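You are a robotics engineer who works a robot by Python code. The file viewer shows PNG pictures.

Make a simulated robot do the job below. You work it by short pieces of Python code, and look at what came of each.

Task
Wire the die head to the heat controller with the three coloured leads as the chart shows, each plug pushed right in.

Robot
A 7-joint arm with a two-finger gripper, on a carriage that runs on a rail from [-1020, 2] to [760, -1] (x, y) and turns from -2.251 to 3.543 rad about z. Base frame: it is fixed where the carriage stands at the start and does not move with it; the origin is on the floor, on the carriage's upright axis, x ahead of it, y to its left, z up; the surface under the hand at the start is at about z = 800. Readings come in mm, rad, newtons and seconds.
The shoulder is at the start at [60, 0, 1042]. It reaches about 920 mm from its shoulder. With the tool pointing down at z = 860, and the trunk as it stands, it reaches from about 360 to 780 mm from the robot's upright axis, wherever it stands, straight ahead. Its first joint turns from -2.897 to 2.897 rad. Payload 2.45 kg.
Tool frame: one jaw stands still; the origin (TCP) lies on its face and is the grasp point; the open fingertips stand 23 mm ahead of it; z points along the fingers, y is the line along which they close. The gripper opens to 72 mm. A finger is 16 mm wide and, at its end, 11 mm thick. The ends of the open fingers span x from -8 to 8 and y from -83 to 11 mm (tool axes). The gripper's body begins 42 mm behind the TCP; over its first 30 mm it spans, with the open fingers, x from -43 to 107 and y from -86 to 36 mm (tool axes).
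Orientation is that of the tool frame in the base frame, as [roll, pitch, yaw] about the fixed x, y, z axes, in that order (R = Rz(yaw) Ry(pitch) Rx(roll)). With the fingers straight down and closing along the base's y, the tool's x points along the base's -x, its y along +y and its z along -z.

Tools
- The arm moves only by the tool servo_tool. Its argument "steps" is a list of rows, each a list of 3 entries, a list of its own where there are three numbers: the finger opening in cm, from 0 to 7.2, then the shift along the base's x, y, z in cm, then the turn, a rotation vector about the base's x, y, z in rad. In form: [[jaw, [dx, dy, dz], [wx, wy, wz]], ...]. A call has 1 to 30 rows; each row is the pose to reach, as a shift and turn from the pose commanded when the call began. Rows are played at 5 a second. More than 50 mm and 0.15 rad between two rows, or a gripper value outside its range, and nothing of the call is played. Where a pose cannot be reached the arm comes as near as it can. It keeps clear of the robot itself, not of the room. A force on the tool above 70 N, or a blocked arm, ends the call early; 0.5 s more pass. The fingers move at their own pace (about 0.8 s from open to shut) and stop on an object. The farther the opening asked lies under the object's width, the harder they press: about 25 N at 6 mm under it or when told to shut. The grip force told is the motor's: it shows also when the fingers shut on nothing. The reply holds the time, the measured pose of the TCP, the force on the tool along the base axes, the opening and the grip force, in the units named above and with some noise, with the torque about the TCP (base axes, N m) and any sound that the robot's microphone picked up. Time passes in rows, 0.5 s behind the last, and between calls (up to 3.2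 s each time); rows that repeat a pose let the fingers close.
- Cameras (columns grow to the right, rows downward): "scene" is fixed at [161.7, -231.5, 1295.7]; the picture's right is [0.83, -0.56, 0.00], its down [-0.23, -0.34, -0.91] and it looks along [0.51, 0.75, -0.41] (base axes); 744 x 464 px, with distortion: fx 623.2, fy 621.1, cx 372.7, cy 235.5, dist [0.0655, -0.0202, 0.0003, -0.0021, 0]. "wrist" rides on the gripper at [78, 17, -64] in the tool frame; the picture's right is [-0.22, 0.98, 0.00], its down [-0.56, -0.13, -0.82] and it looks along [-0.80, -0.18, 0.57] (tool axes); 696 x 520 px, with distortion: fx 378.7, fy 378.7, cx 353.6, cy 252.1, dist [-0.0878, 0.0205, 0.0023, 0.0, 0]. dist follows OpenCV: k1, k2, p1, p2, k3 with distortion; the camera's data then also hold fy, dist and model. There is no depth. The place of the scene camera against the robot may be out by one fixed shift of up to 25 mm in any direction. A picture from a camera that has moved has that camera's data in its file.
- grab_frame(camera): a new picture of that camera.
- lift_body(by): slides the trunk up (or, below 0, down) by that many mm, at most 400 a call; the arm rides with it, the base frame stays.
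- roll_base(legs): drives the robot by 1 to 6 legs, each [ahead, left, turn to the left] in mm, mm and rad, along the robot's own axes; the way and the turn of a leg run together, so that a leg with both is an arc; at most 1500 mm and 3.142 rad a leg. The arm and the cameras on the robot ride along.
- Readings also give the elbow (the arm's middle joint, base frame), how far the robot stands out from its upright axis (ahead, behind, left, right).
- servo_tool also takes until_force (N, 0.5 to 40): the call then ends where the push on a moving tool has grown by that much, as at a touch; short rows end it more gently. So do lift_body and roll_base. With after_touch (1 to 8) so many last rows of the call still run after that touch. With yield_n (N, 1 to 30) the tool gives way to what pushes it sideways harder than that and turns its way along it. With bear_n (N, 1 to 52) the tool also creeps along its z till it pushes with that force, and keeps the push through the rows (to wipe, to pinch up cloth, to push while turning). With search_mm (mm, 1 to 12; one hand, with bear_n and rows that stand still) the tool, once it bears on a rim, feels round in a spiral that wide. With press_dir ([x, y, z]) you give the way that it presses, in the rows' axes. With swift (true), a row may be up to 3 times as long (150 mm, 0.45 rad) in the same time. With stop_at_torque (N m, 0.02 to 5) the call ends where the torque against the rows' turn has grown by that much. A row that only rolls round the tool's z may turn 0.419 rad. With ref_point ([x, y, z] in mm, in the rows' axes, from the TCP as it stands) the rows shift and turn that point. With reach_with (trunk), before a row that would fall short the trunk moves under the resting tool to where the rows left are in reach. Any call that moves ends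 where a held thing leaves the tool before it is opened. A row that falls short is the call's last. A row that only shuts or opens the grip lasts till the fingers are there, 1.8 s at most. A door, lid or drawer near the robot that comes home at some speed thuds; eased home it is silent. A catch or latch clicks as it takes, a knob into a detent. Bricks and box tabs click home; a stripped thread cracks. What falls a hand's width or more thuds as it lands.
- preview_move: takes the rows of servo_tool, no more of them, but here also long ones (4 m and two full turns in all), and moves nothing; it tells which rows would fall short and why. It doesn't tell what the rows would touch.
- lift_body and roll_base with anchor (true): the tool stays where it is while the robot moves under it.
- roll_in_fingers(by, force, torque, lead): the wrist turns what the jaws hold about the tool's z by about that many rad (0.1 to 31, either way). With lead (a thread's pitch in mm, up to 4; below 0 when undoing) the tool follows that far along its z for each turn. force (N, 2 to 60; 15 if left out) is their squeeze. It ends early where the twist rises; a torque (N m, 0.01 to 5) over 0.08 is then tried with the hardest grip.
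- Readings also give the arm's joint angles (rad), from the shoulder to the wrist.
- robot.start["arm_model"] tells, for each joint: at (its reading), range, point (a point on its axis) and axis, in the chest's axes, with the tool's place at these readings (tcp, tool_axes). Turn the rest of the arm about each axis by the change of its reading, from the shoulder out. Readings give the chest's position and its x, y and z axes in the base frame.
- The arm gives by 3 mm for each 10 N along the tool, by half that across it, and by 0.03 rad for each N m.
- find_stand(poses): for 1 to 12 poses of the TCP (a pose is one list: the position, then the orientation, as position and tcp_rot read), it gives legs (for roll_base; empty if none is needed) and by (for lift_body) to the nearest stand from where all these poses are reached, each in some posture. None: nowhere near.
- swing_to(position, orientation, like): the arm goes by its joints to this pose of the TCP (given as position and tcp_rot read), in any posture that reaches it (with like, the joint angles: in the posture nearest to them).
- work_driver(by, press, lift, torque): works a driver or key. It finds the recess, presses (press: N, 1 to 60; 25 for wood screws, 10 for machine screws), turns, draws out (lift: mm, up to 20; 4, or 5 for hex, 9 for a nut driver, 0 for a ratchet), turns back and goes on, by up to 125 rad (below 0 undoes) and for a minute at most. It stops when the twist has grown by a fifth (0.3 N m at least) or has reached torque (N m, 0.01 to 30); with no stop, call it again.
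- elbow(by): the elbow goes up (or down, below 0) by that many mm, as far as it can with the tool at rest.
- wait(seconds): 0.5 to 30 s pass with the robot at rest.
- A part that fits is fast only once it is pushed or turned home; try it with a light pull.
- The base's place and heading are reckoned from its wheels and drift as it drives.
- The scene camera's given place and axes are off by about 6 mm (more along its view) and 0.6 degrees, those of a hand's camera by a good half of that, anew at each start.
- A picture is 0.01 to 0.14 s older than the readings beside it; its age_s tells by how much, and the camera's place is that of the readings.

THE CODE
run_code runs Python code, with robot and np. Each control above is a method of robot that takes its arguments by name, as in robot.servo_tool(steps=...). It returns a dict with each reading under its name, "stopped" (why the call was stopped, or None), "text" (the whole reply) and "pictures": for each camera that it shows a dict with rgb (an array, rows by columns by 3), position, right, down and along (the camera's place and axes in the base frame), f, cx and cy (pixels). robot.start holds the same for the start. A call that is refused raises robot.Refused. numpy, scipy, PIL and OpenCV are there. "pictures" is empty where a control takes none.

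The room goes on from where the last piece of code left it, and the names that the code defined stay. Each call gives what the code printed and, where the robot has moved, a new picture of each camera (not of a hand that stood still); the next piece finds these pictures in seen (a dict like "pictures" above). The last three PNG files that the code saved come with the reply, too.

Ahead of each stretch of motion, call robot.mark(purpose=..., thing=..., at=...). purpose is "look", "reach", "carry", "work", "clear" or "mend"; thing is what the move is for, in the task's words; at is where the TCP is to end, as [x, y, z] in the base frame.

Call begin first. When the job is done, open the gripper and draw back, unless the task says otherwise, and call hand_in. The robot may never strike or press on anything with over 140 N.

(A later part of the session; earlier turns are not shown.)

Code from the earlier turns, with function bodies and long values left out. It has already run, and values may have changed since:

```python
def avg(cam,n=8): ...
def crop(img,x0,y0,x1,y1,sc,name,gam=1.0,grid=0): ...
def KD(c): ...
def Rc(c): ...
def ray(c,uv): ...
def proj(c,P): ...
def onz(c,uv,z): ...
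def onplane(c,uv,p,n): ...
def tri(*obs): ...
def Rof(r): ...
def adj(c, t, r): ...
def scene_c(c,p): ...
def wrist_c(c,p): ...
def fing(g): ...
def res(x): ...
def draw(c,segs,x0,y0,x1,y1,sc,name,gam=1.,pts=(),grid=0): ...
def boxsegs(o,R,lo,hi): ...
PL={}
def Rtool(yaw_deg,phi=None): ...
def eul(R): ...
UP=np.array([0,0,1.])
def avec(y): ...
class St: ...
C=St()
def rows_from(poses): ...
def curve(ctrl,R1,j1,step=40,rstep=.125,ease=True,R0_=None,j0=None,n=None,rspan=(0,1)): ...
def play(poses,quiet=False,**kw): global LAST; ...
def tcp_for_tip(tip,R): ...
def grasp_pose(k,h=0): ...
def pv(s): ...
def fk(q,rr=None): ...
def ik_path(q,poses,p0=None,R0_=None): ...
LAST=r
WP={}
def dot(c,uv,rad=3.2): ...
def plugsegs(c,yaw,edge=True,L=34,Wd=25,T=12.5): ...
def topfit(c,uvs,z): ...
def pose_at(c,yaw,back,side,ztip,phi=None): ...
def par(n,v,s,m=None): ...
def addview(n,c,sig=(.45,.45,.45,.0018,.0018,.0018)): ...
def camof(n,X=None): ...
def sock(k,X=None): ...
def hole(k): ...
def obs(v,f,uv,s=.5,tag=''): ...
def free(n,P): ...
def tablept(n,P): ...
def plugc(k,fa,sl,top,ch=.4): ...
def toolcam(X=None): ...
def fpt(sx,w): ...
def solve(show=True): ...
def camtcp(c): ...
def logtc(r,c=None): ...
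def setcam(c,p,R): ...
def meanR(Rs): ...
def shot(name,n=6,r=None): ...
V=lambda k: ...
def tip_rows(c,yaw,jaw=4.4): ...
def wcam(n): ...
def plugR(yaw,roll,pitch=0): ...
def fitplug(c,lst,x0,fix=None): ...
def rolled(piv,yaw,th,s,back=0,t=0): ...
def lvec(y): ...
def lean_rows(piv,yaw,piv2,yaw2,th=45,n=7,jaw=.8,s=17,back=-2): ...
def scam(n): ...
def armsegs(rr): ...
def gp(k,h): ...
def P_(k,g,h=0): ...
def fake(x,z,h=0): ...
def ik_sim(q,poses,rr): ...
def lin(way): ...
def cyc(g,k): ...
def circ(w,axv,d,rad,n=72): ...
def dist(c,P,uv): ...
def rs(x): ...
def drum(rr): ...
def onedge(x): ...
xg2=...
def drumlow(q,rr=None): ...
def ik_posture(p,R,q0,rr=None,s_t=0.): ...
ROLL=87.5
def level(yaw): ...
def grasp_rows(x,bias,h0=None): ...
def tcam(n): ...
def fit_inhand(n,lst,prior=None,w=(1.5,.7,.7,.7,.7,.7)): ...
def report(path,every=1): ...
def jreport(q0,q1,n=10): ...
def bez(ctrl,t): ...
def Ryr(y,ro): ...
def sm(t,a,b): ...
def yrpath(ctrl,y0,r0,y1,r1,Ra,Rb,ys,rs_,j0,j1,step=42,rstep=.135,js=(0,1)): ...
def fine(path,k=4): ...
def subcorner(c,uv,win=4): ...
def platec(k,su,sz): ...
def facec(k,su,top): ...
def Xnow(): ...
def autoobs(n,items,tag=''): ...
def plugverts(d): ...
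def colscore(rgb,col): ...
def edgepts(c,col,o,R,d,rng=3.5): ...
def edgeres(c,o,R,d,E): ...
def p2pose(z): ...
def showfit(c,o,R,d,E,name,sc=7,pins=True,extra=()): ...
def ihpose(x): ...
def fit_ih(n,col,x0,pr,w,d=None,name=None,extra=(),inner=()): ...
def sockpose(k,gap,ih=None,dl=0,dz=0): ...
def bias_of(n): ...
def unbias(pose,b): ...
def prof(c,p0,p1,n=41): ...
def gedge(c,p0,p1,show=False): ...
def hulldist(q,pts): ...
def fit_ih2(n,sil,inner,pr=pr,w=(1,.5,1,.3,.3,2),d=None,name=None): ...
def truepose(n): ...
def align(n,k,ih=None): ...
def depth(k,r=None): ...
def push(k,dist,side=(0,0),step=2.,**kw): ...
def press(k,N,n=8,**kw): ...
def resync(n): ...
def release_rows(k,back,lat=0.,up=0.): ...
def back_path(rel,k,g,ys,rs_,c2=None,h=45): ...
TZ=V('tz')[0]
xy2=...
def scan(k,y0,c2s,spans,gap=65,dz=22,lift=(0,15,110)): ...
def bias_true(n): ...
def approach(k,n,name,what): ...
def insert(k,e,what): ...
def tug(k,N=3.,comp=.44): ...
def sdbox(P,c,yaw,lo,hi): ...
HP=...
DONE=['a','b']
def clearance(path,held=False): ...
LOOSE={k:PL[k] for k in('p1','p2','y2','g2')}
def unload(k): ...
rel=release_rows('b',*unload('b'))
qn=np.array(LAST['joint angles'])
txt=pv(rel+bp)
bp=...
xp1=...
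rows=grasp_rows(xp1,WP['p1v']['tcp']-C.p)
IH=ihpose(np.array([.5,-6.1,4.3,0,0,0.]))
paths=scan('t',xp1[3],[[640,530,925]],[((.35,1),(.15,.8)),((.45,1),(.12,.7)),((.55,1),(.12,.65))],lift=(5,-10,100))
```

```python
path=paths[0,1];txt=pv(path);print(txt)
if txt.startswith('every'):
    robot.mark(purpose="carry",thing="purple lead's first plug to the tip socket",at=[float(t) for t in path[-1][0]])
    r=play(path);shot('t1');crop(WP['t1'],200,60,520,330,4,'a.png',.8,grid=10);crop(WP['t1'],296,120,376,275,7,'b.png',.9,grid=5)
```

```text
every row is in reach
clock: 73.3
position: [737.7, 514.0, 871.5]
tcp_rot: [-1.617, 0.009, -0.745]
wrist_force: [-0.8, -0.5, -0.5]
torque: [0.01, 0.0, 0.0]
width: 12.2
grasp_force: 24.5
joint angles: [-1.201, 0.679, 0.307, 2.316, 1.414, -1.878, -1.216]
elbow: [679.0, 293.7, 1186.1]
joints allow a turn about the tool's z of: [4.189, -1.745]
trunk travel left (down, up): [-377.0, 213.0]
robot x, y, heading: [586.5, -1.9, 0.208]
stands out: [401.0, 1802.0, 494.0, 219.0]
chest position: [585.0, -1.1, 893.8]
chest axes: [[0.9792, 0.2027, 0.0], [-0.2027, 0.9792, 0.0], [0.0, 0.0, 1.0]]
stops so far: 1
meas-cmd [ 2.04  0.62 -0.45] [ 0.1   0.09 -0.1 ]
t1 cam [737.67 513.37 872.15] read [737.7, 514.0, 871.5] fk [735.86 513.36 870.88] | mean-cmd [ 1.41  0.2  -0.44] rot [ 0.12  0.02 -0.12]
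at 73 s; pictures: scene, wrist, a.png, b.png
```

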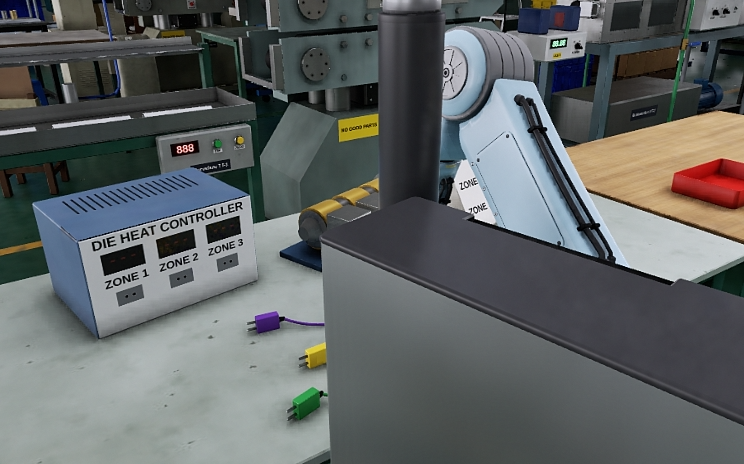

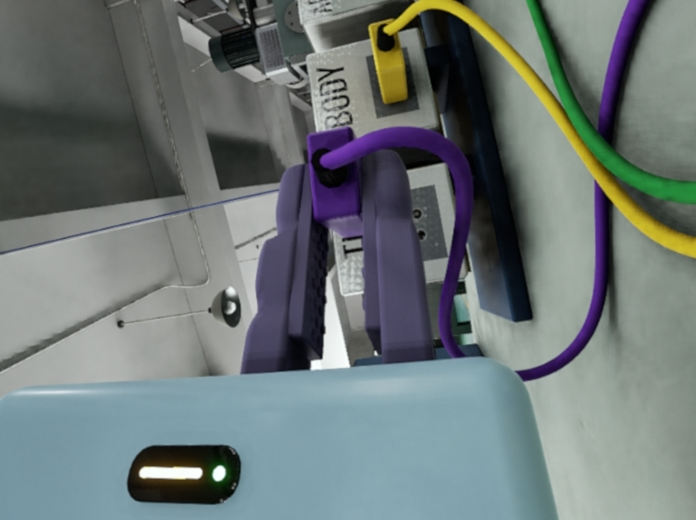

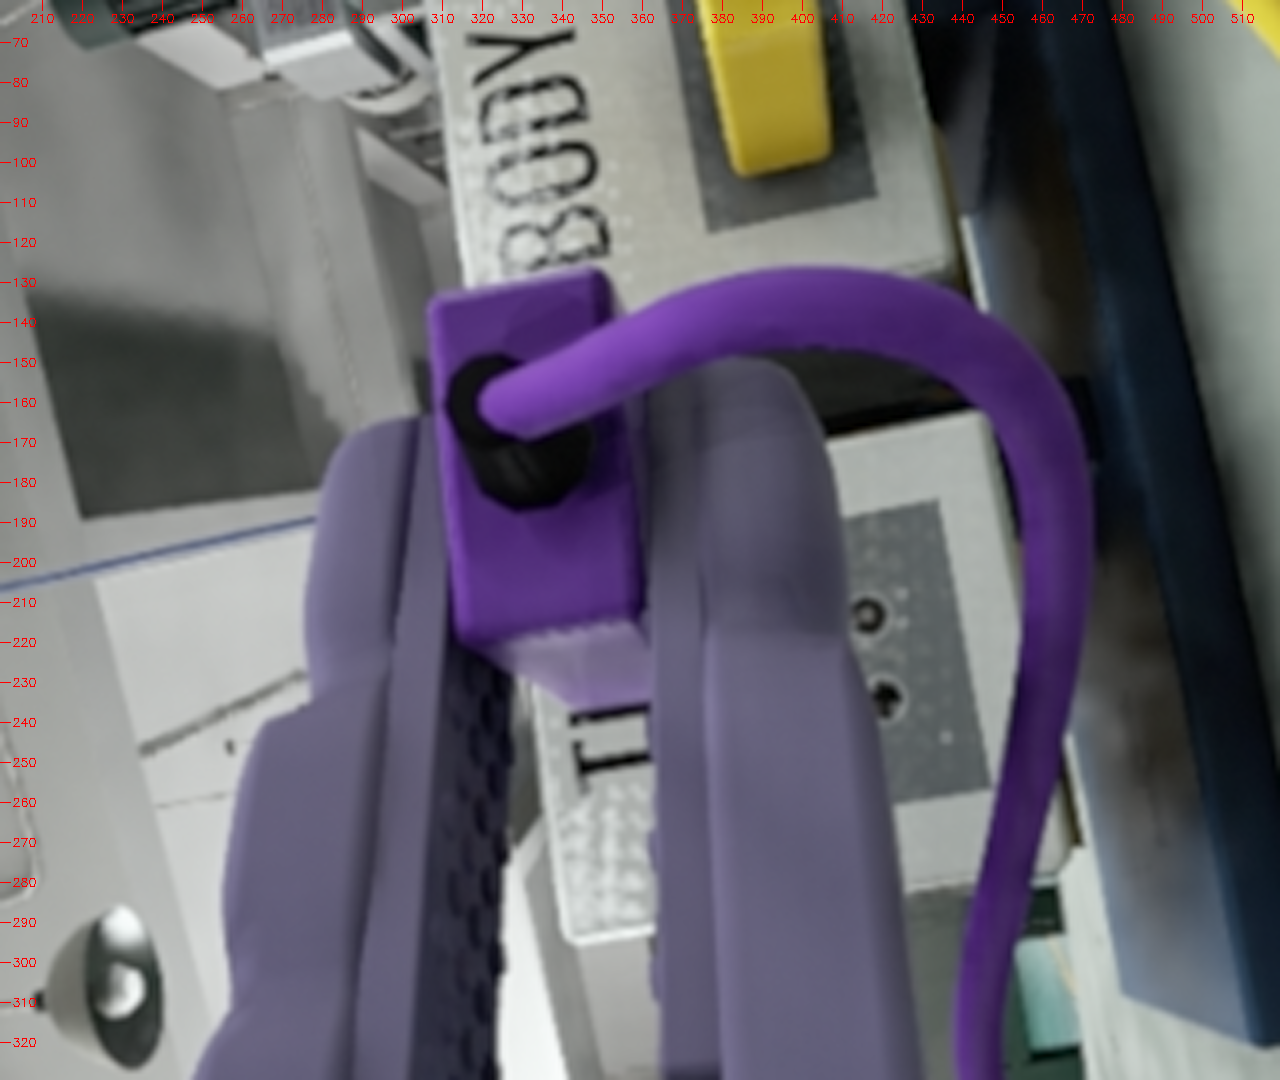

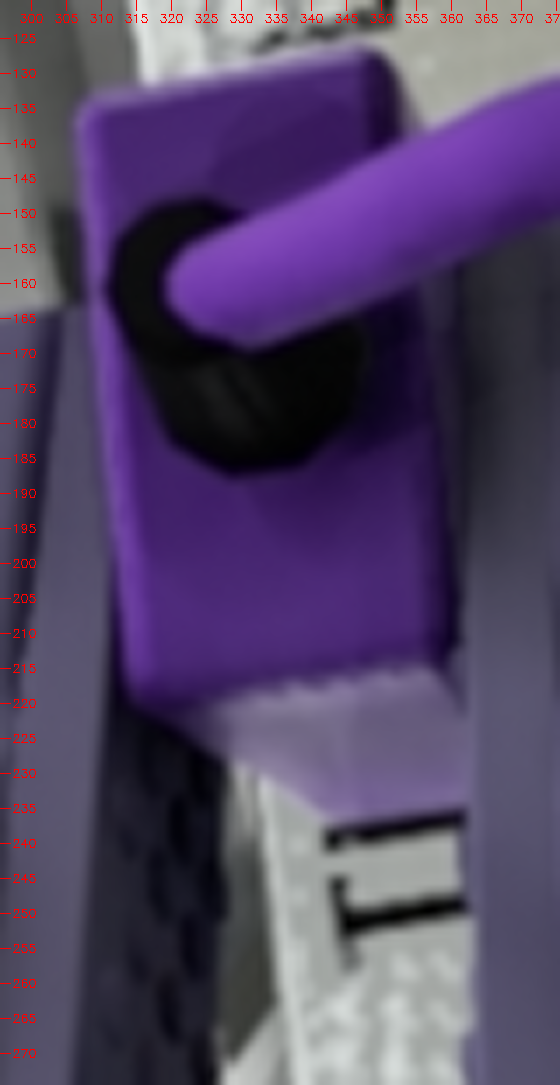

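```python
addview('t1',WP['t1'],(.7,.7,.7,.0018,.0018,.0018))
autoobs('t1',[('p','t',1,-1,(434.3,184)),('p','t',-1,-1,(447.5,256.3)),('p','b',-1,1,(376.3,117.7)),('p','b',-1,-1,(419,108.3))])
obs('t1',hole('tb'),(416.5,213),.5,'tb');obs('t1',hole('ta'),(420.3,234.3),.6,'ta')
solve(False);print(V('die'),V('v_t1'))
xi=fit_ih2('t1',[(350,236.0),(357,235.1),(318,131.5),(342,126.9),(307,150),(312.3,205),(330,229),(338,233.9),(354,134)],[(330,219.3),(350,216)],pr=np.array([.5,-6.1,4.,0,0,0]))
IH=ihpose(xi)
approach('t','t1','t2',"purple lead's first plug to the tip socket")
```

```text
t1 ('p', 't', 1, -1) pred [434.03 184.17] meas [433.88 184.45]
t1 ('p', 't', -1, -1) pred [447.5  256.21] meas [448.62 256.86]
t1 ('p', 'b', -1, 1) pred [376.95 118.4 ] meas [376.64 118.05]
t1 ('p', 'b', -1, -1) pred [419.35 109.24] meas [418.93 108.83]
S rms 0.36 
v1 rms 0.41 [("('p', 't')", (np.float64(0.9), np.float64(-1.2)))]
v2 rms 0.29 
W0 rms 0.39 
T rms 0.27 
v3 rms 0.02 
v4 rms 0.28 
v5 rms 0.2 
a1 rms 0.72 
a2 rms 0.7 
b1 rms 0.25 
b2 rms 0.28 
t1 rms 0.34 
[798.83 632.28 854.64  17.49  80.11] [-0.05  0.56  0.04 -0.    0.    0.  ]
t1 in hand [ 0.9  -6.18  3.55 -0.1   0.17 -0.65] res [-0.2  -0.15 -0.25 -0.2   0.2   0.06  0.21  0.25  0.52 -0.05 -0.35]
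   pin tips px [360.18 195.14] [363.3 222.6]
bias [ 1.37  0.76 -0.42]
body face from panel (along,left,up) [-19.02   1.43   1.59] force (along,left,up) [-0.02 -0.41  0.  ] torque [-0.01, -0.04, -0.01] | stopped: None width 12.2 25.3
t2 cam [720.52 556.19 850.54] read [720.5, 556.6, 851.0] fk [719.   555.76 851.34] | mean-cmd [0.26 0.33 0.64] rot [ 0.28  0.27 -0.08]
drum (np.float64(810.9140915987455), np.float64(0.25931367953728923))
at 76 s; pictures: scene, wrist, a.png
```

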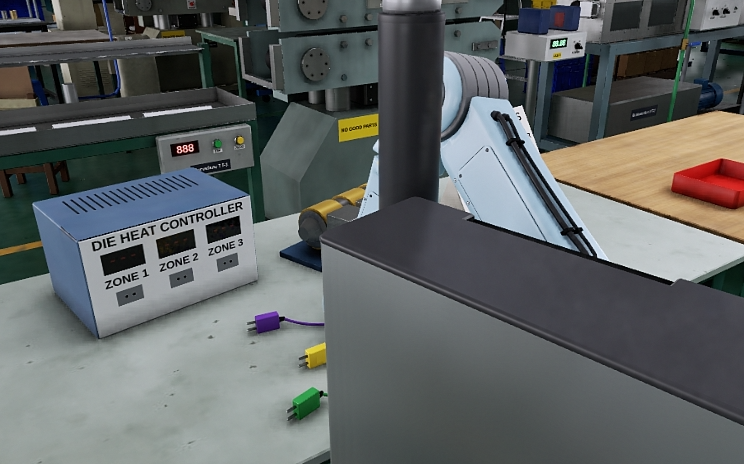

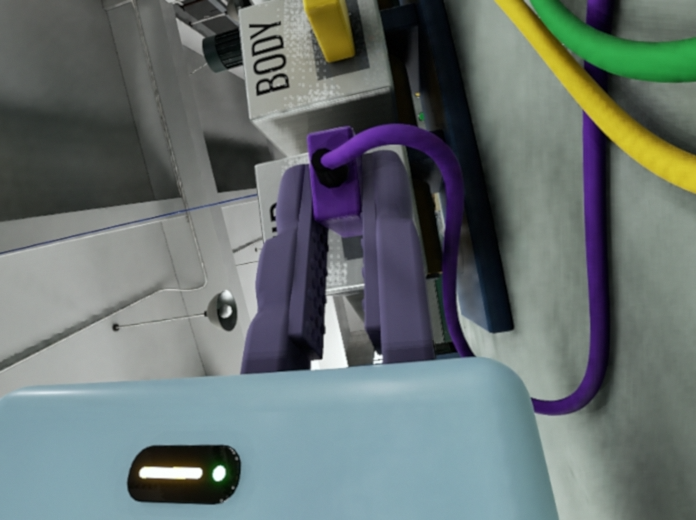

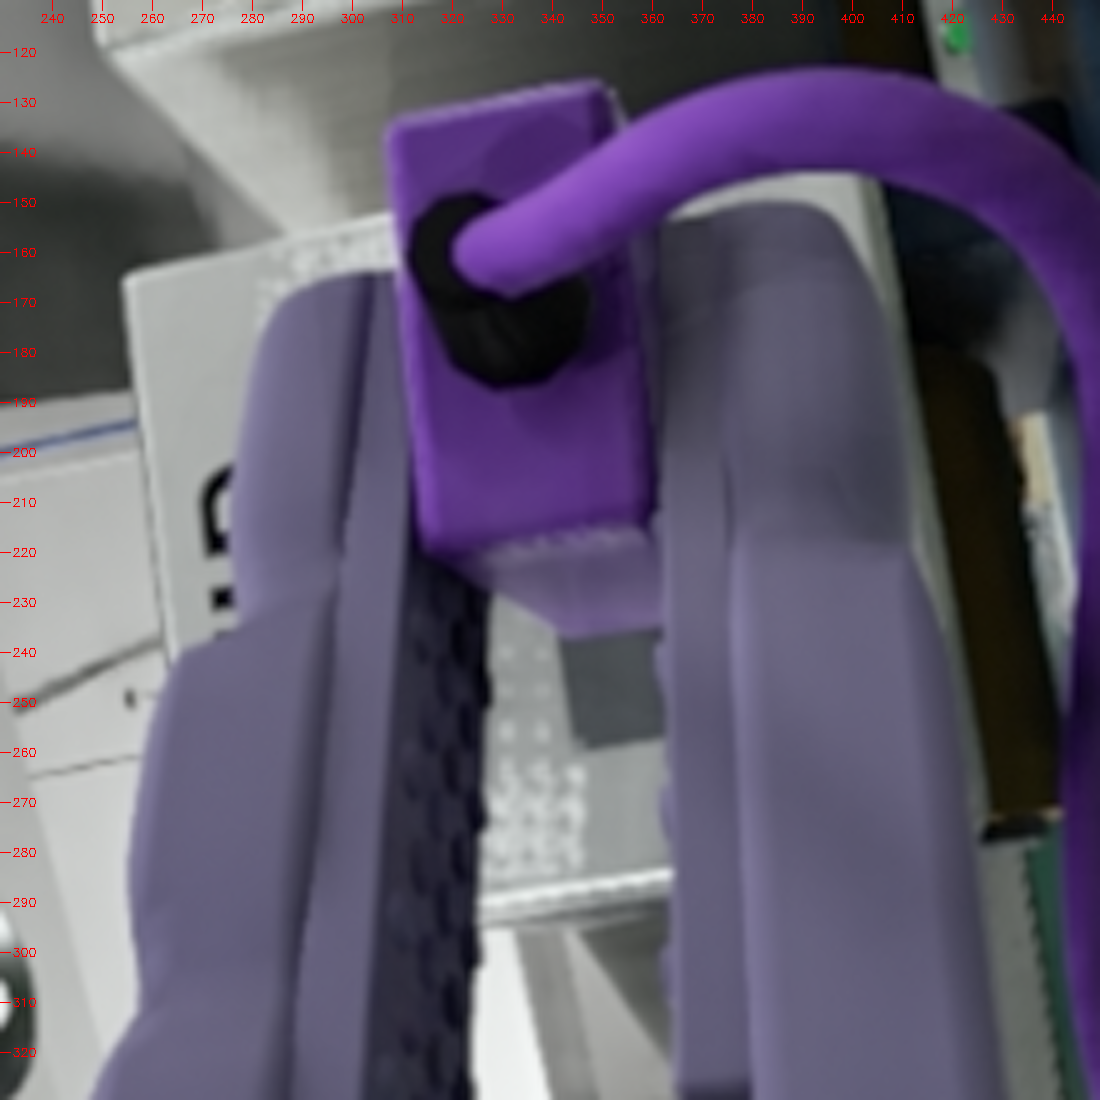

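```python
addview('t2',WP['t2'],(.8,.8,.8,.0018,.0018,.0018))
obs('t2',platec('t',-1,1),(344.7,259.9),.5,'p')
autoobs('t2',[('f','t',1,1,(254,164)),('p','b',-1,1),('p','b',-1,-1)])
solve(False);print(V('die'),V('v_t2'));e=align('t2','t')
def insert(k,e,what):
    y=sock(k)[1];robot.mark(purpose="work",thing=what,at=[float(t) for t in C.p+avec(y)*(14-e[0])])
    r=push(k,-e[0]+7,(-e[1],-e[2]),step=2.2,until_force=8)
    d=depth(k,r)
    if d>-11.5:
        r=press(k,23,14)
    return r
if np.abs(e[1:]).max()<2:
    r=insert('t',e,"purple plug into the tip socket");shot('t3');crop(WP['t3'],230,110,450,330,5,'a.png',.8,grid=10)
```

```text
t2 ('f', 't', 1, 1) pred [254.44 162.58] meas [254 164]
t2 ('p', 'b', -1, 1) pred [317.97  78.62] meas [317.6   80.47]
t2 ('p', 'b', -1, -1) pred [369.85  65.95] meas [369.2   67.49]
S rms 0.36 
v1 rms 0.41 [("('p', 't')", (np.float64(0.9), np.float64(-1.2)))]
v2 rms 0.29 
W0 rms 0.39 
T rms 0.28 
v3 rms 0.02 
v4 rms 0.28 
v5 rms 0.2 
a1 rms 0.73 
a2 rms 0.68 
b1 rms 0.25 
b2 rms 0.27 
t1 rms 0.34 
t2 rms 0.12 
[798.79 632.34 854.67  17.49  80.11] [ 0.39 -0.3  -0.32 -0.    0.   -0.  ]
pin tip minus hole (along, left, up): [-5.57  0.82  1.04] [-5.58  0.85  0.53] axis off (left, up) deg [ 0.01 -0.78]
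body face from panel (along,left,up) [-10.76   0.22   0.96] force (along,left,up) [-0.77  0.87  2.5 ] torque [0.15, -0.05, 0.04] | stopped: stopped in row 6: the force on the tool changed by as much as was asked; the commanded pose now lies on the row's line, as far along as the tool got width 12.2 24.5
body face from panel (along,left,up) [-10.76   0.22   0.96] force (along,left,up) [-0.77  0.87  2.5 ] torque [0.15, -0.05, 0.04] | stopped: stopped in row 6: the force on the tool changed by as much as was asked; the commanded pose now lies on the row's line, as far along as the tool got width 12.2 24.5
body face from panel (along,left,up) [1.   0.08 0.38] force (along,left,up) [-23.88   1.76   1.7 ] torque [0.32, -0.12, -0.16] | stopped: None width 12.2 24.7
    heard: snap
t3 cam [714.52 577.4  849.12] read [714.8, 575.8, 850.1] fk [714.32 575.93 849.54] | mean-cmd [-0.25  0.58 -0.51] rot [-0.07 -0.02  0.03]
at 81 s; pictures: scene, wrist, a.png
```

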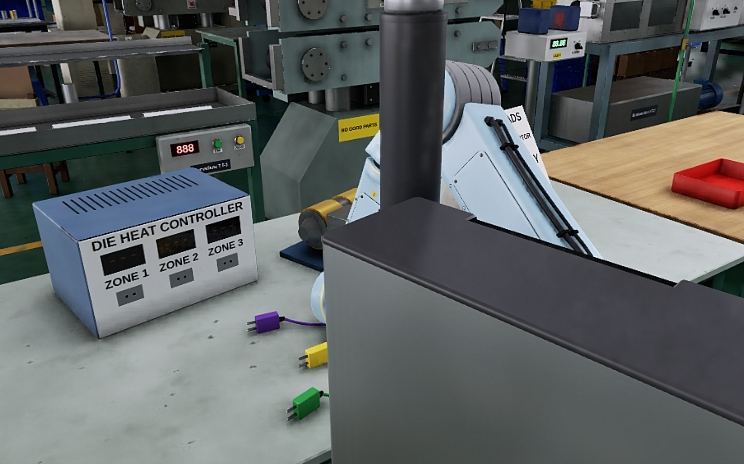

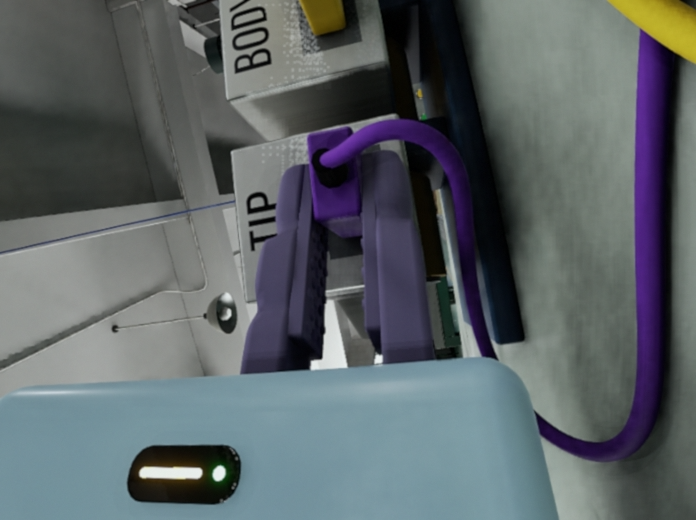

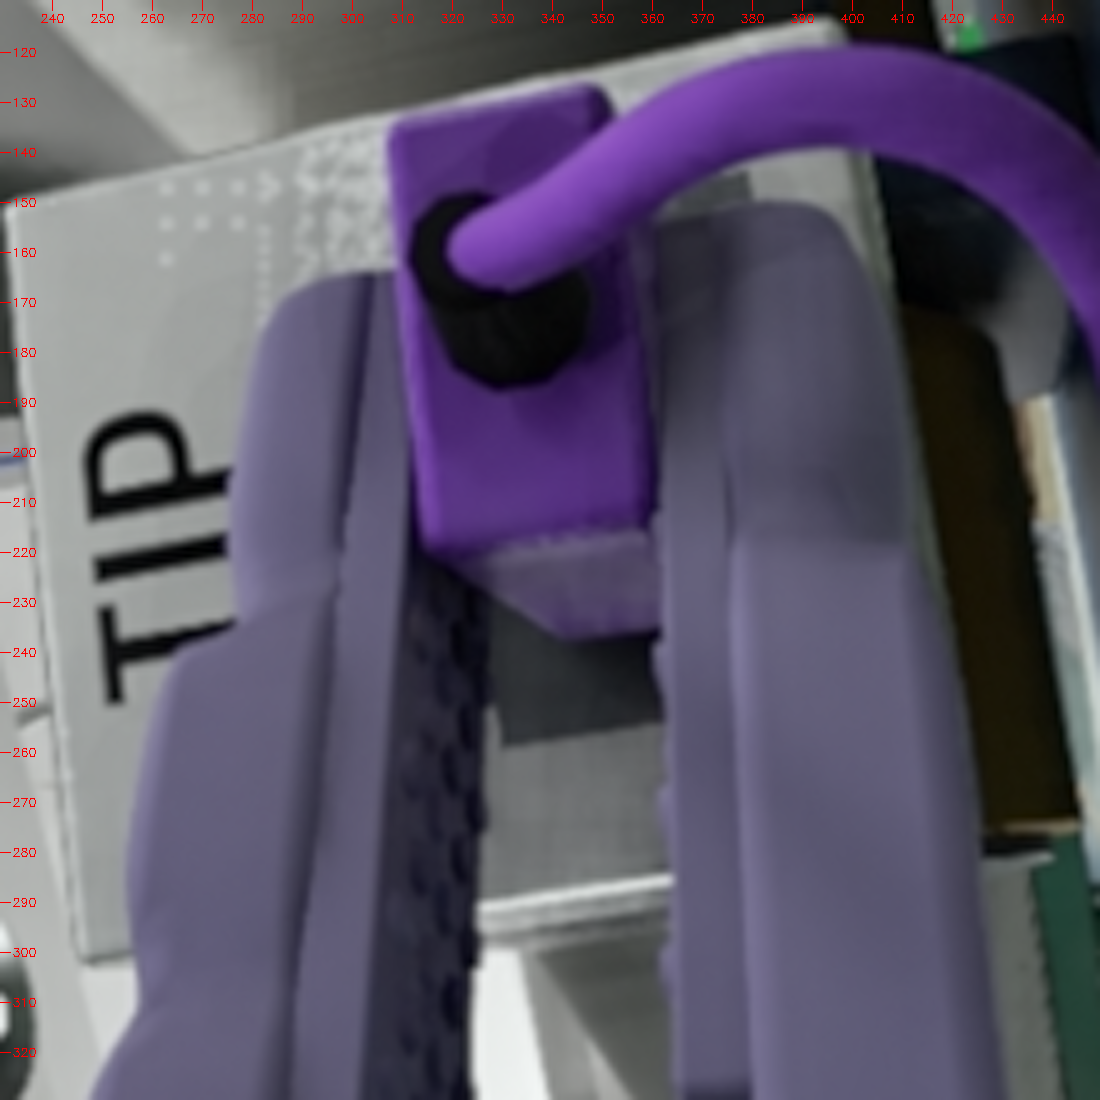

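```python
r=tug('t',3,.33);DONE.append('t')
rel=release_rows('t',*unload('t'));qn=np.array(LAST['joint angles'])
bp=back_path(rel,'t','p2',(.1,.7),(.3,1),c2=[570,505,925]);qs=ik_path(qn,fine(rel+bp,3));print(qs[-1],clearance(bp),pv(rel+bp))
q_pre=qs[-1];IHn=ihpose(np.array([.7,-6.1,4.1,0,0,0.]))
def subdiv(path,p0,R0_,k=2):
    o=[];a=(p0,R0_)
    for b in path: o+=curve([a[0],b[0]],b[1],0,R0_=a[1],j0=0,n=k,ease=False);a=b
    return o
for bx in(100,180,260):
    q=q_pre.copy()
    for u in np.linspace(0,1,16)[1:]: q=ik_sim(q,[gp('p2',45)],fake(586+(bx-586)*u,894,.208*max(0,1-4*u)))[0][0]
    rr=fake(bx,894);print('base',bx,q,fk(q,rr)[2][3].round(0))
    for g,k,nx in[('p2','z3','y2'),('y2','z2','g2'),('g2','z1',None)]:
        p0,R0_,_=gp(g,0);q=ik_sim(q,[gp(g,0)],rr)[0][0];p,R=sockpose(k,65,IHn,dz=22)
        path=yrpath([p0,p0+[0,0,100],p+[0,-20,60],p],PL[g][1],0,sock(k)[1],ROLL,R0_,R,(.35,1),(.15,.8),0,0)
        o=ik_sim(q,subdiv(path,p0,R0_),rr);qs=np.array([t[0] for t in o]);pi,Ri=sockpose(k,0,IHn);q=ik_sim(qs[-1],[(pi,Ri,0)],rr)[0][0]
        print('  ',k,q,'step %.2f'%(np.abs(np.diff(qs,axis=0)).max()*2),'elbow',fk(q,rr)[2][3].round(0),'drum %.1f s %.2f'%drumlow(q,rr),'min elbow x',min(t[1][0] for t in o).round(0))
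        if nx:
            pg,Rg,_=gp(nx,45);ps=pi-Ri[:,2]*28
            path=yrpath([ps,ps-Ri[:,2]*25+UP*75,pg+[-10,20,50],pg],sock(k)[1],ROLL,PL[nx][1],0,Ri,Rg,(.1,.7),(.3,1),0,0)
            o=ik_sim(q,subdiv(path,pi,Ri),rr);q=o[-1][0];print('   back',q,o[-1][1].round(0))
```

```text
pull 8.869011867658434 [0.87, 2.89, 1.91]
body face from panel (along,left,up) [0.81 0.36 0.96] force (along,left,up) [ 3.21 -1.12  2.3 ] torque [0.12, -0.18, -0.05] | stopped: None width 12.2 24.6
[-0.85  0.67  0.91  1.86 -0.24  0.71 -1.33] {'ctl': 86, 'die': 26, 'plug a': 171, 'plug b': 91, 'plug t': 11, 'p2': 23, 'y2': 51, 'g2': 130, 'table': 30} every row is in reach
base 100 [-0.5   1.02  0.83  1.07 -0.72  1.72 -2.36] [ 463.  197. 1083.]
   z3 [-0.73  1.1   0.82  1.68  0.93 -1.65 -1.92] step 0.26 elbow [ 420.  270. 1055.] drum 810.3 s -0.28 min elbow x 434.0
   back [-0.15  1.04  1.15  1.36 -1.    1.79 -2.47] [ 508.   89. 1086.]
   z2 [-0.9   1.01  0.71  1.8   1.15 -1.81 -1.73] step 0.36 elbow [ 363.  297. 1086.] drum 813.1 s -0.12 min elbow x 371.0
   back [-0.36  0.62  0.51  1.72 -2.69 -1.56  1.06] [ 401.  110. 1204.]
   z1 [-0.79  1.3   1.2   1.87 -3.69  2.39 -0.43] step 0.63 elbow [412. 307. 988.] drum 810.1 s 0.81 min elbow x 399.0
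base 180 [-0.49  0.93  0.89  1.35 -0.6   1.47 -2.15] [ 526.  185. 1119.]
   z3 [-0.9   1.03  0.74  1.76  1.14 -1.8  -1.77] step 0.25 elbow [ 446.  300. 1077.] drum 812.5 s -0.15 min elbow x 456.0
   back [-0.11  1.    1.26  1.62 -0.92  1.59 -2.2 ] [ 582.   75. 1102.]
   z2 [-1.11  0.96  0.62  1.84  1.36 -1.91 -1.6 ] step 0.38 elbow [ 377.  323. 1101.] drum 815.7 s -0.01 min elbow x 380.0
   back [-0.45  0.5   0.49  1.93 -2.65 -1.39  1.02] [ 435.  114. 1234.]
   z1 [-1.25  0.96  0.63  1.86  1.57 -2.07 -1.5 ] step 0.95 elbow [ 327.  339. 1103.] drum 813.9 s 0.08 min elbow x 325.0
base 260 [-0.52  0.85  0.94  1.55 -0.5   1.27 -1.97] [ 583.  185. 1145.]
   z3 [-1.12  0.97  0.62  1.8   1.35 -1.88 -1.64] step 0.25 elbow [ 455.  327. 1097.] drum 815.0 s -0.04 min elbow x 459.0
   back [-0.12  1.    1.37  1.83 -0.89  1.42 -1.94] [ 658.   77. 1108.]
   z2 [-1.35  0.92  0.49  1.82  1.55 -1.92 -1.53] step 0.42 elbow [ 377.  339. 1112.] drum 814.6 s 0.05 min elbow x 376.0
   back [-0.58  0.4   0.47  2.1  -2.58 -1.25  1.01] [ 469.  118. 1255.]
   z1 [-1.51  0.93  0.49  1.8   1.74 -2.04 -1.46] step 0.51 elbow [ 323.  346. 1110.] drum 813.2 s 0.11 min elbow x 319.0
at 82 s; pictures: scene, wrist
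```

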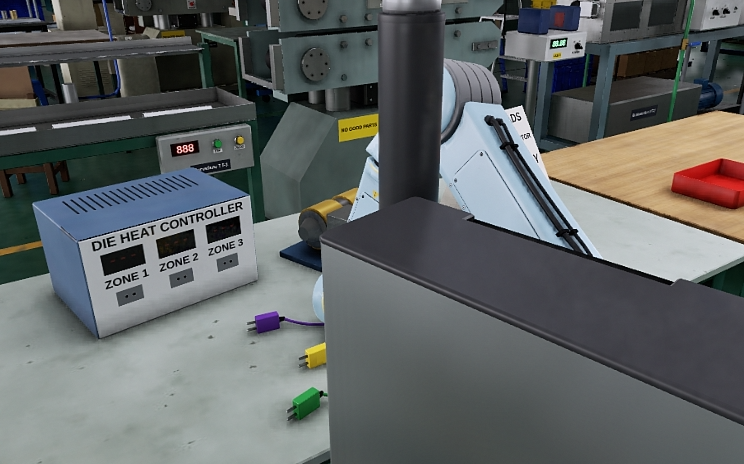

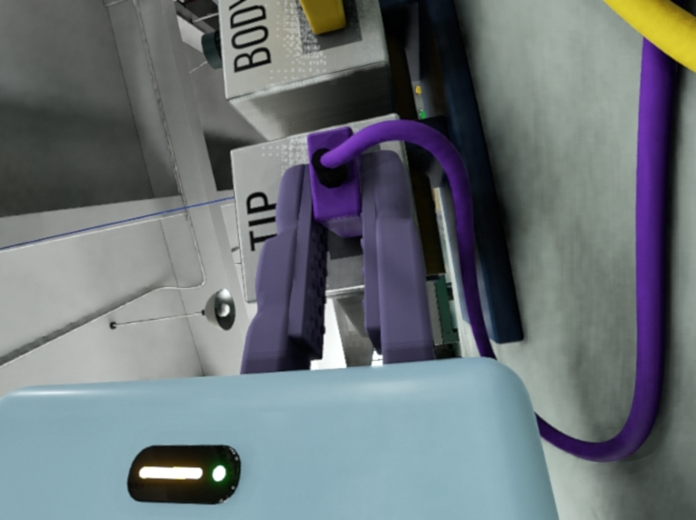

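```python
robot.mark(purpose="clear",thing="purple plug in the tip socket",at=[float(t) for t in rel[-1][0]])
r=play(rel,quiet=True);print(r['stopped'],r['wrist_force'],r['width']);shot('t6')
crop(WP['t6'],150,0,696,380,2.2,'a.png',.8,grid=20)
if not r['stopped'] and np.linalg.norm(r['wrist_force'])<2.5:
    resync('t6');bp=back_path([(C.p.copy(),C.R.copy(),3.)],'t','p2',(.1,.7),(.3,1),c2=[570,505,925],h=50)
    robot.mark(purpose="reach",thing="purple lead's second plug",at=[float(t) for t in bp[-1][0]])
    r=play(bp);shot('p2v0')
```

```text
None [0.1, 0.4, 0.1] 30.1
t6 cam [696.12 554.28 848.33] read [694.4, 554.1, 850.1] fk [695.3  553.87 850.5 ] | mean-cmd [-0.19 -1.35 -0.08] rot [-0.39  0.28  0.06]
clock: 86.9
position: [504.9, 507.1, 877.9]
tcp_rot: [3.14, 0.52, -0.178]
wrist_force: [-0.4, -0.3, 0.7]
torque: [0.0, 0.01, 0.03]
width: 33.6
grasp_force: 0.1
joint angles: [-0.843, 0.663, 0.908, 1.854, -0.236, 0.728, -1.335]
elbow: [751.0, 259.3, 1197.4]
joints allow a turn about the tool's z of: [5.061, -2.269]
trunk travel left (down, up): [-377.0, 213.0]
robot x, y, heading: [586.5, -1.9, 0.208]
stands out: [401.0, 1802.0, 586.0, 219.0]
chest position: [585.5, -1.9, 894.0]
chest axes: [[0.9793, 0.2026, 0.0001], [-0.2026, 0.9793, 0.0001], [0.0, -0.0001, 1.0]]
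stops so far: 1
meas-cmd [ 1.35  0.   -0.02] [-0.11 -0.19 -0.15]
p2v0 cam [504.2  507.59 876.54] read [504.9, 507.1, 877.9] fk [505.29 506.83 877.46] | mean-cmd [ 1.24  0.08 -0.62] rot [-0.05 -0.14 -0.13]
at 87 s; pictures: scene, wrist, a.png
```

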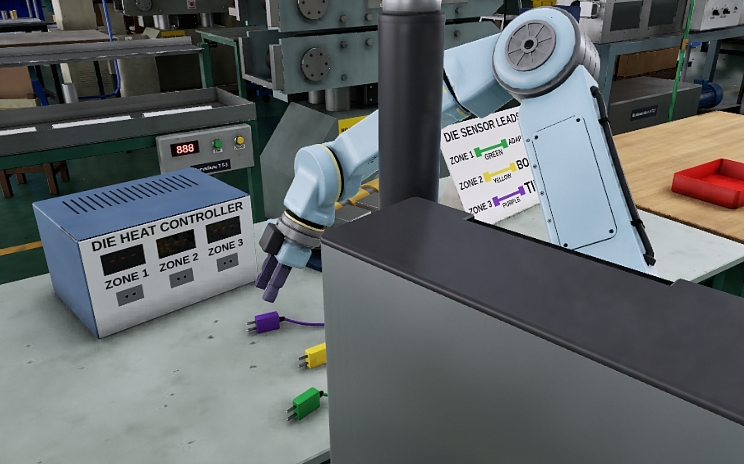

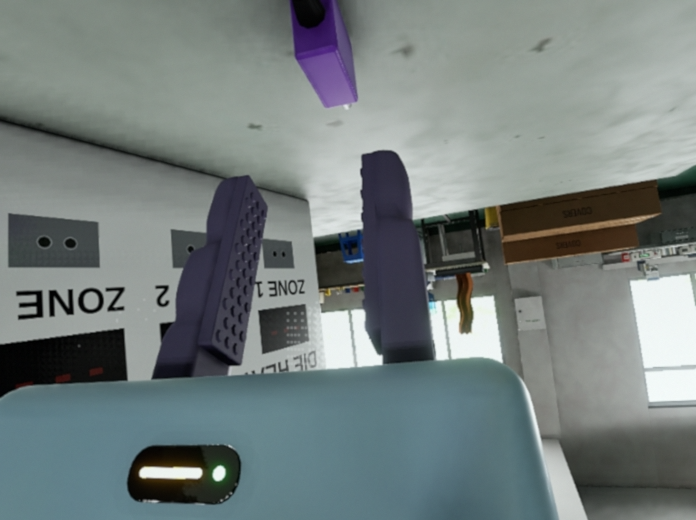

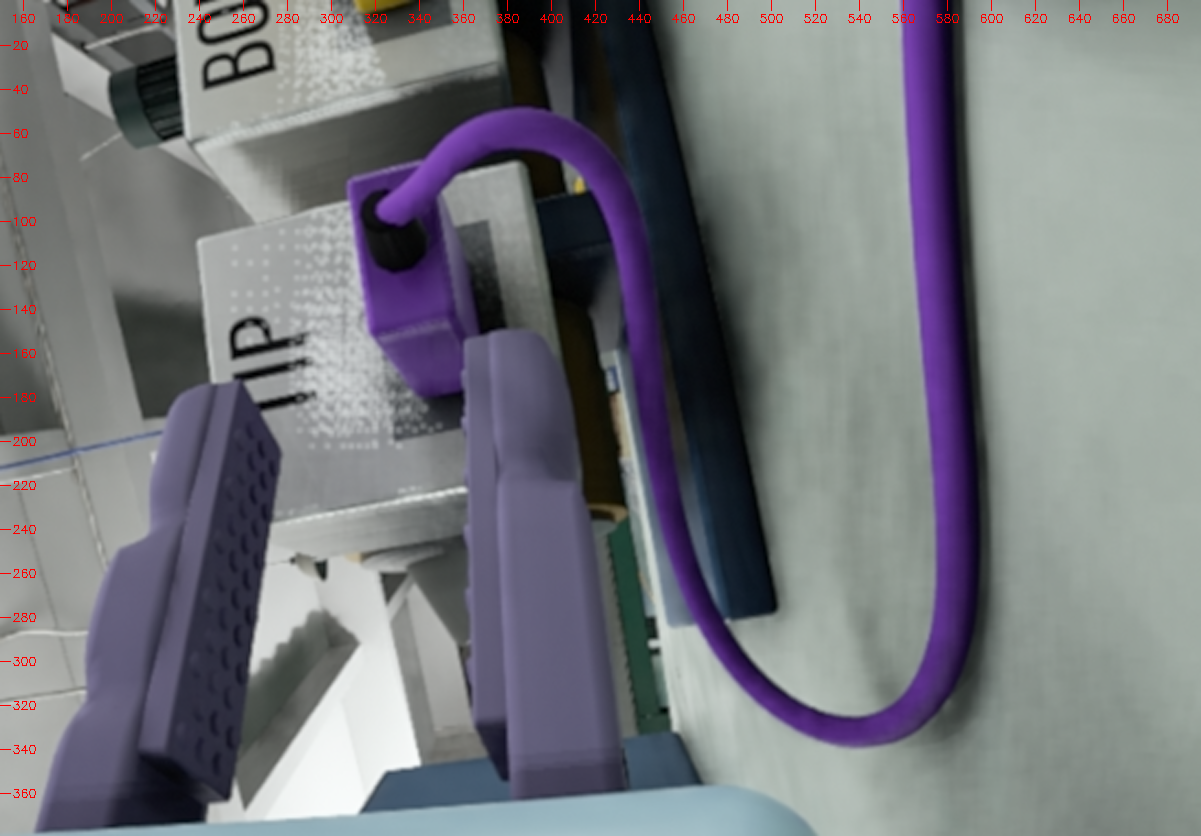

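```python
robot.mark(purpose="reach",thing="purple lead's second plug",at=[float(t) for t in C.p])
r=robot.roll_base(legs=[[0,0,-0.205],[-326,0,0]],anchor=True);print(r['text']);LAST=r
C.p=np.array(r['position'],float);C.R=Rof(r);shot('p2v');crop(WP['p2v'],0,0,480,300,2.8,'b.png',.8,grid=20)
```

```text
clock: 95.7
position: [506.0, 508.2, 877.3]
tcp_rot: [3.139, 0.518, -0.177]
wrist_force: [-0.4, 0.2, 0.7]
torque: [0.01, 0.0, 0.02]
width: 33.6
grasp_force: 0.1
joint angles: [-0.52, 0.85, 0.941, 1.534, -0.515, 1.286, -1.967]
elbow: [583.9, 183.8, 1146.0]
trunk travel left (down, up): [-377.0, 213.0]
robot x, y, heading: [258.7, -1.4, 0.0]
stands out: [710.0, 1490.0, 585.0, 219.0]
chest position: [261.0, -0.1, 893.0]
chest axes: [[1.0, -0.0002, -0.0001], [0.0002, 1.0, 0.0], [0.0001, 0.0, 1.0]]
stops so far: 1
p2v cam [505.7  506.78 876.78] read [506.0, 508.2, 877.3] fk [506.82 508.45 876.46] | mean-cmd [ 0.18 -0.39 -0.45] rot [0.08 0.03 0.02]
at 96 s; pictures: scene, wrist, b.png
```

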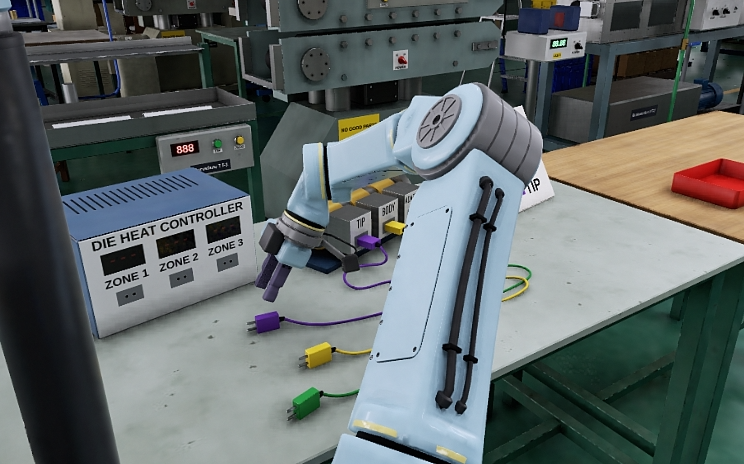

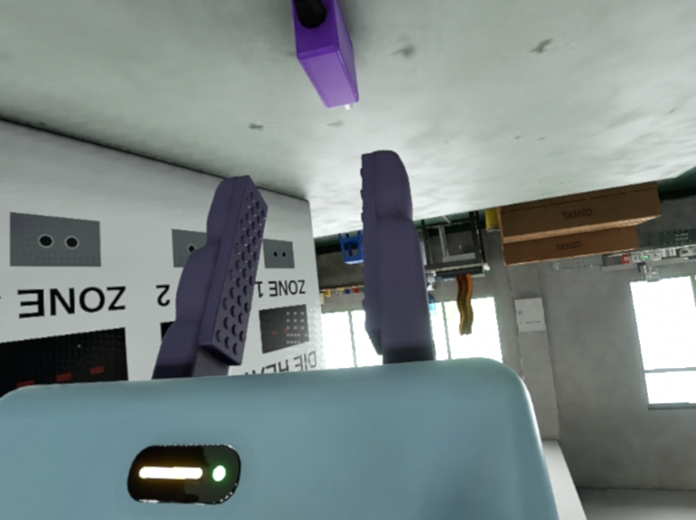

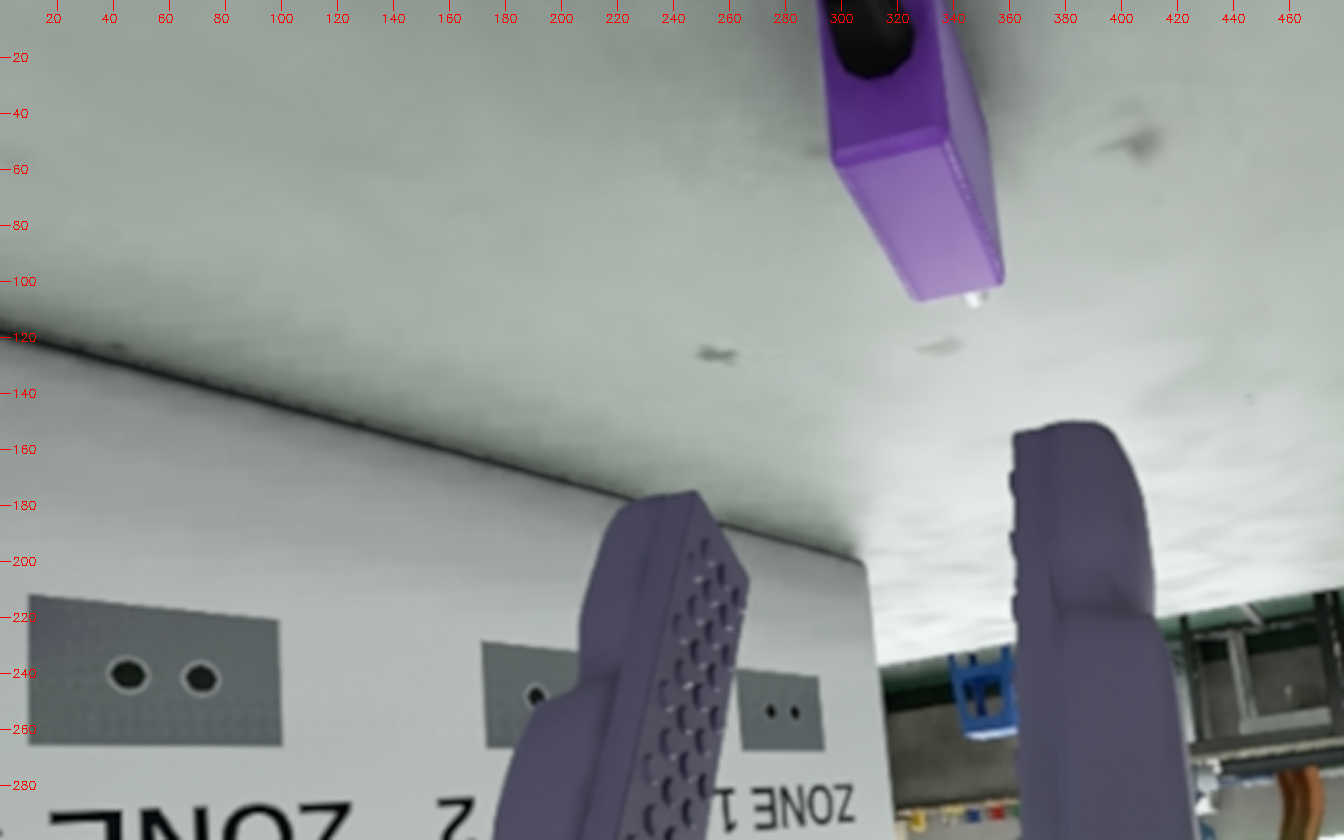

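```python
addview('p2v',WP['p2v'],(1.2,1.2,.8,.002,.002,.003))
autoobs('p2v',[('h','z3b',(45.3,240.7)),('h','z3a',(71.3,242)),('h','z1b',(274.7,253.3)),('h','z1a',(283.3,254)),('p','z3',-1,1),('p','z3',-1,-1),('p','z2',1,1),('p','z2',1,-1)])
solve(False);print(V('ctl'),V('v_p2v'))
xp2=fitplug(wcam('p2v'),[((1,1,1),(358.5,100.7)),((1,-1,1),(327,107.7)),((-1,-1,1),(296.5,57.5)),((-1,1,1),(338.5,47.5))],[495,517,813,170,0,0],onedge)
rows=grasp_rows(xp2,WP['p2v']['tcp']-C.p);rows[-1]=(rows[-1][0],rows[-1][1],0.)
robot.mark(purpose="reach",thing="purple lead's second plug",at=[float(t) for t in rows[-1][0]])
r=play(rows);shot('p2h');crop(WP['p2h'],296,120,376,275,7,'a.png',.9,grid=5)
IH=IHn;LOOSE.pop('p2')
paths=scan('z3',xp2[3],[[495,545,915]],[((.35,1),(.15,.8)),((.25,1),(.15,.9)),((.45,1),(.15,.75))],lift=(0,0,85))
for k,p in paths.items(): print(k,clearance(p[1:],True))
print(clearance([sockpose('z3',g)+(0,) for g in(40,20,0)]))
```

```text
p2v ('h', 'z3b') pred [ 47.6 241.6] meas [ 45.21 240.49]
p2v ('h', 'z3a') pred [ 73.48 242.95] meas [ 71.24 241.93]
p2v ('h', 'z1b') pred [275.17 253.76] meas [274.91 253.65]
p2v ('h', 'z1a') pred [283.85 254.23] meas [283.48 253.99]
p2v ('p', 'z3', -1, 1) pred [102.56 267.13] meas [100.42 266.17]
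p2v ('p', 'z3', -1, -1) pred [101.11 222.09] meas [ 99.12 221.07]
p2v ('p', 'z2', 1, 1) pred [174.7 267.5] meas [173.25 266.69]
p2v ('p', 'z2', 1, -1) pred [172.53 229.27] meas [171.39 228.53]
S rms 0.36 
v1 rms 0.41 [("('p', 't')", (np.float64(0.9), np.float64(-1.2)))]
v2 rms 0.29 
W0 rms 0.39 
T rms 0.27 
v3 rms 0.03 
v4 rms 0.28 
v5 rms 0.21 
a1 rms 0.73 
a2 rms 0.68 
b1 rms 0.25 
b2 rms 0.27 
t1 rms 0.34 
t2 rms 0.11 
p2v rms 0.12 
[414.78 649.29 854.78   7.56  80.25] [-1.3   0.22  0.32  0.   -0.   -0.  ]
plug [496.11 516.19 812.87 170.28  -0.16   0.37] rms 0.29
clock: 97.5
position: [505.8, 509.0, 827.8]
tcp_rot: [-3.14, 0.524, -0.168]
wrist_force: [0.0, 0.0, -0.1]
torque: [-0.05, 0.03, -0.01]
width: 11.9
grasp_force: 25.0
joint angles: [-0.532, 0.922, 0.911, 1.571, -0.518, 1.178, -1.95]
elbow: [596.9, 196.2, 1120.0]
joints allow a turn about the tool's z of: [6.283, -1.396]
trunk travel left (down, up): [-377.0, 213.0]
robot x, y, heading: [258.7, -1.4, 0.0]
stands out: [710.0, 1490.0, 586.0, 219.0]
chest position: [260.9, -0.1, 893.0]
chest axes: [[1.0, -0.0001, 0.0], [0.0001, 1.0, 0.0], [0.0, 0.0, 1.0]]
stops so far: 1
meas-cmd [ 0.53  0.11 -0.49] [0.08 0.01 0.05]
p2h cam [505.77 509.14 827.2 ] read [505.8, 509.0, 827.8] fk [506.7  509.73 827.1 ] | mean-cmd [ 0.82  0.4  -0.92] rot [0.1  0.05 0.07]
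(0, 0) 19 end [-1.05  0.84  0.62  2.03  1.4  -1.95 -1.5 ] step 0.25 minJ2 0.63 maxJ4 2.23 elbow [ 457.  327. 1095.] drum 815.0 s -0.04
(0, 1) 18 end [-1.31  0.75  0.27  2.03  1.38 -1.7  -1.45] step 0.22 minJ2 0.50 maxJ4 2.20 elbow [ 389.  331. 1121.] drum 815.7 s 0.01
(0, 2) 20 end [-0.88  0.97  0.89  2.03  1.41 -2.17 -1.55] step 0.25 minJ2 0.79 maxJ4 2.24 elbow [ 509.  322. 1057.] drum 813.7 s -0.10
(0, 0) {'ctl': 51, 'die': 86, 'plug a': 279, 'plug b': 200, 'plug t': 124, 'y2': 37, 'g2': 94, 'table': 37}
(0, 1) {'ctl': 51, 'die': 87, 'plug a': 279, 'plug b': 200, 'plug t': 124, 'y2': 37, 'g2': 108, 'table': 37}
(0, 2) {'ctl': 51, 'die': 86, 'plug a': 278, 'plug b': 199, 'plug t': 122, 'y2': 37, 'g2': 83, 'table': 37}
{'ctl': 11, 'die': 128, 'plug a': 356, 'plug b': 277, 'plug t': 199, 'y2': 58, 'g2': 129, 'table': 15}
at 98 s; pictures: scene, wrist, a.png
```

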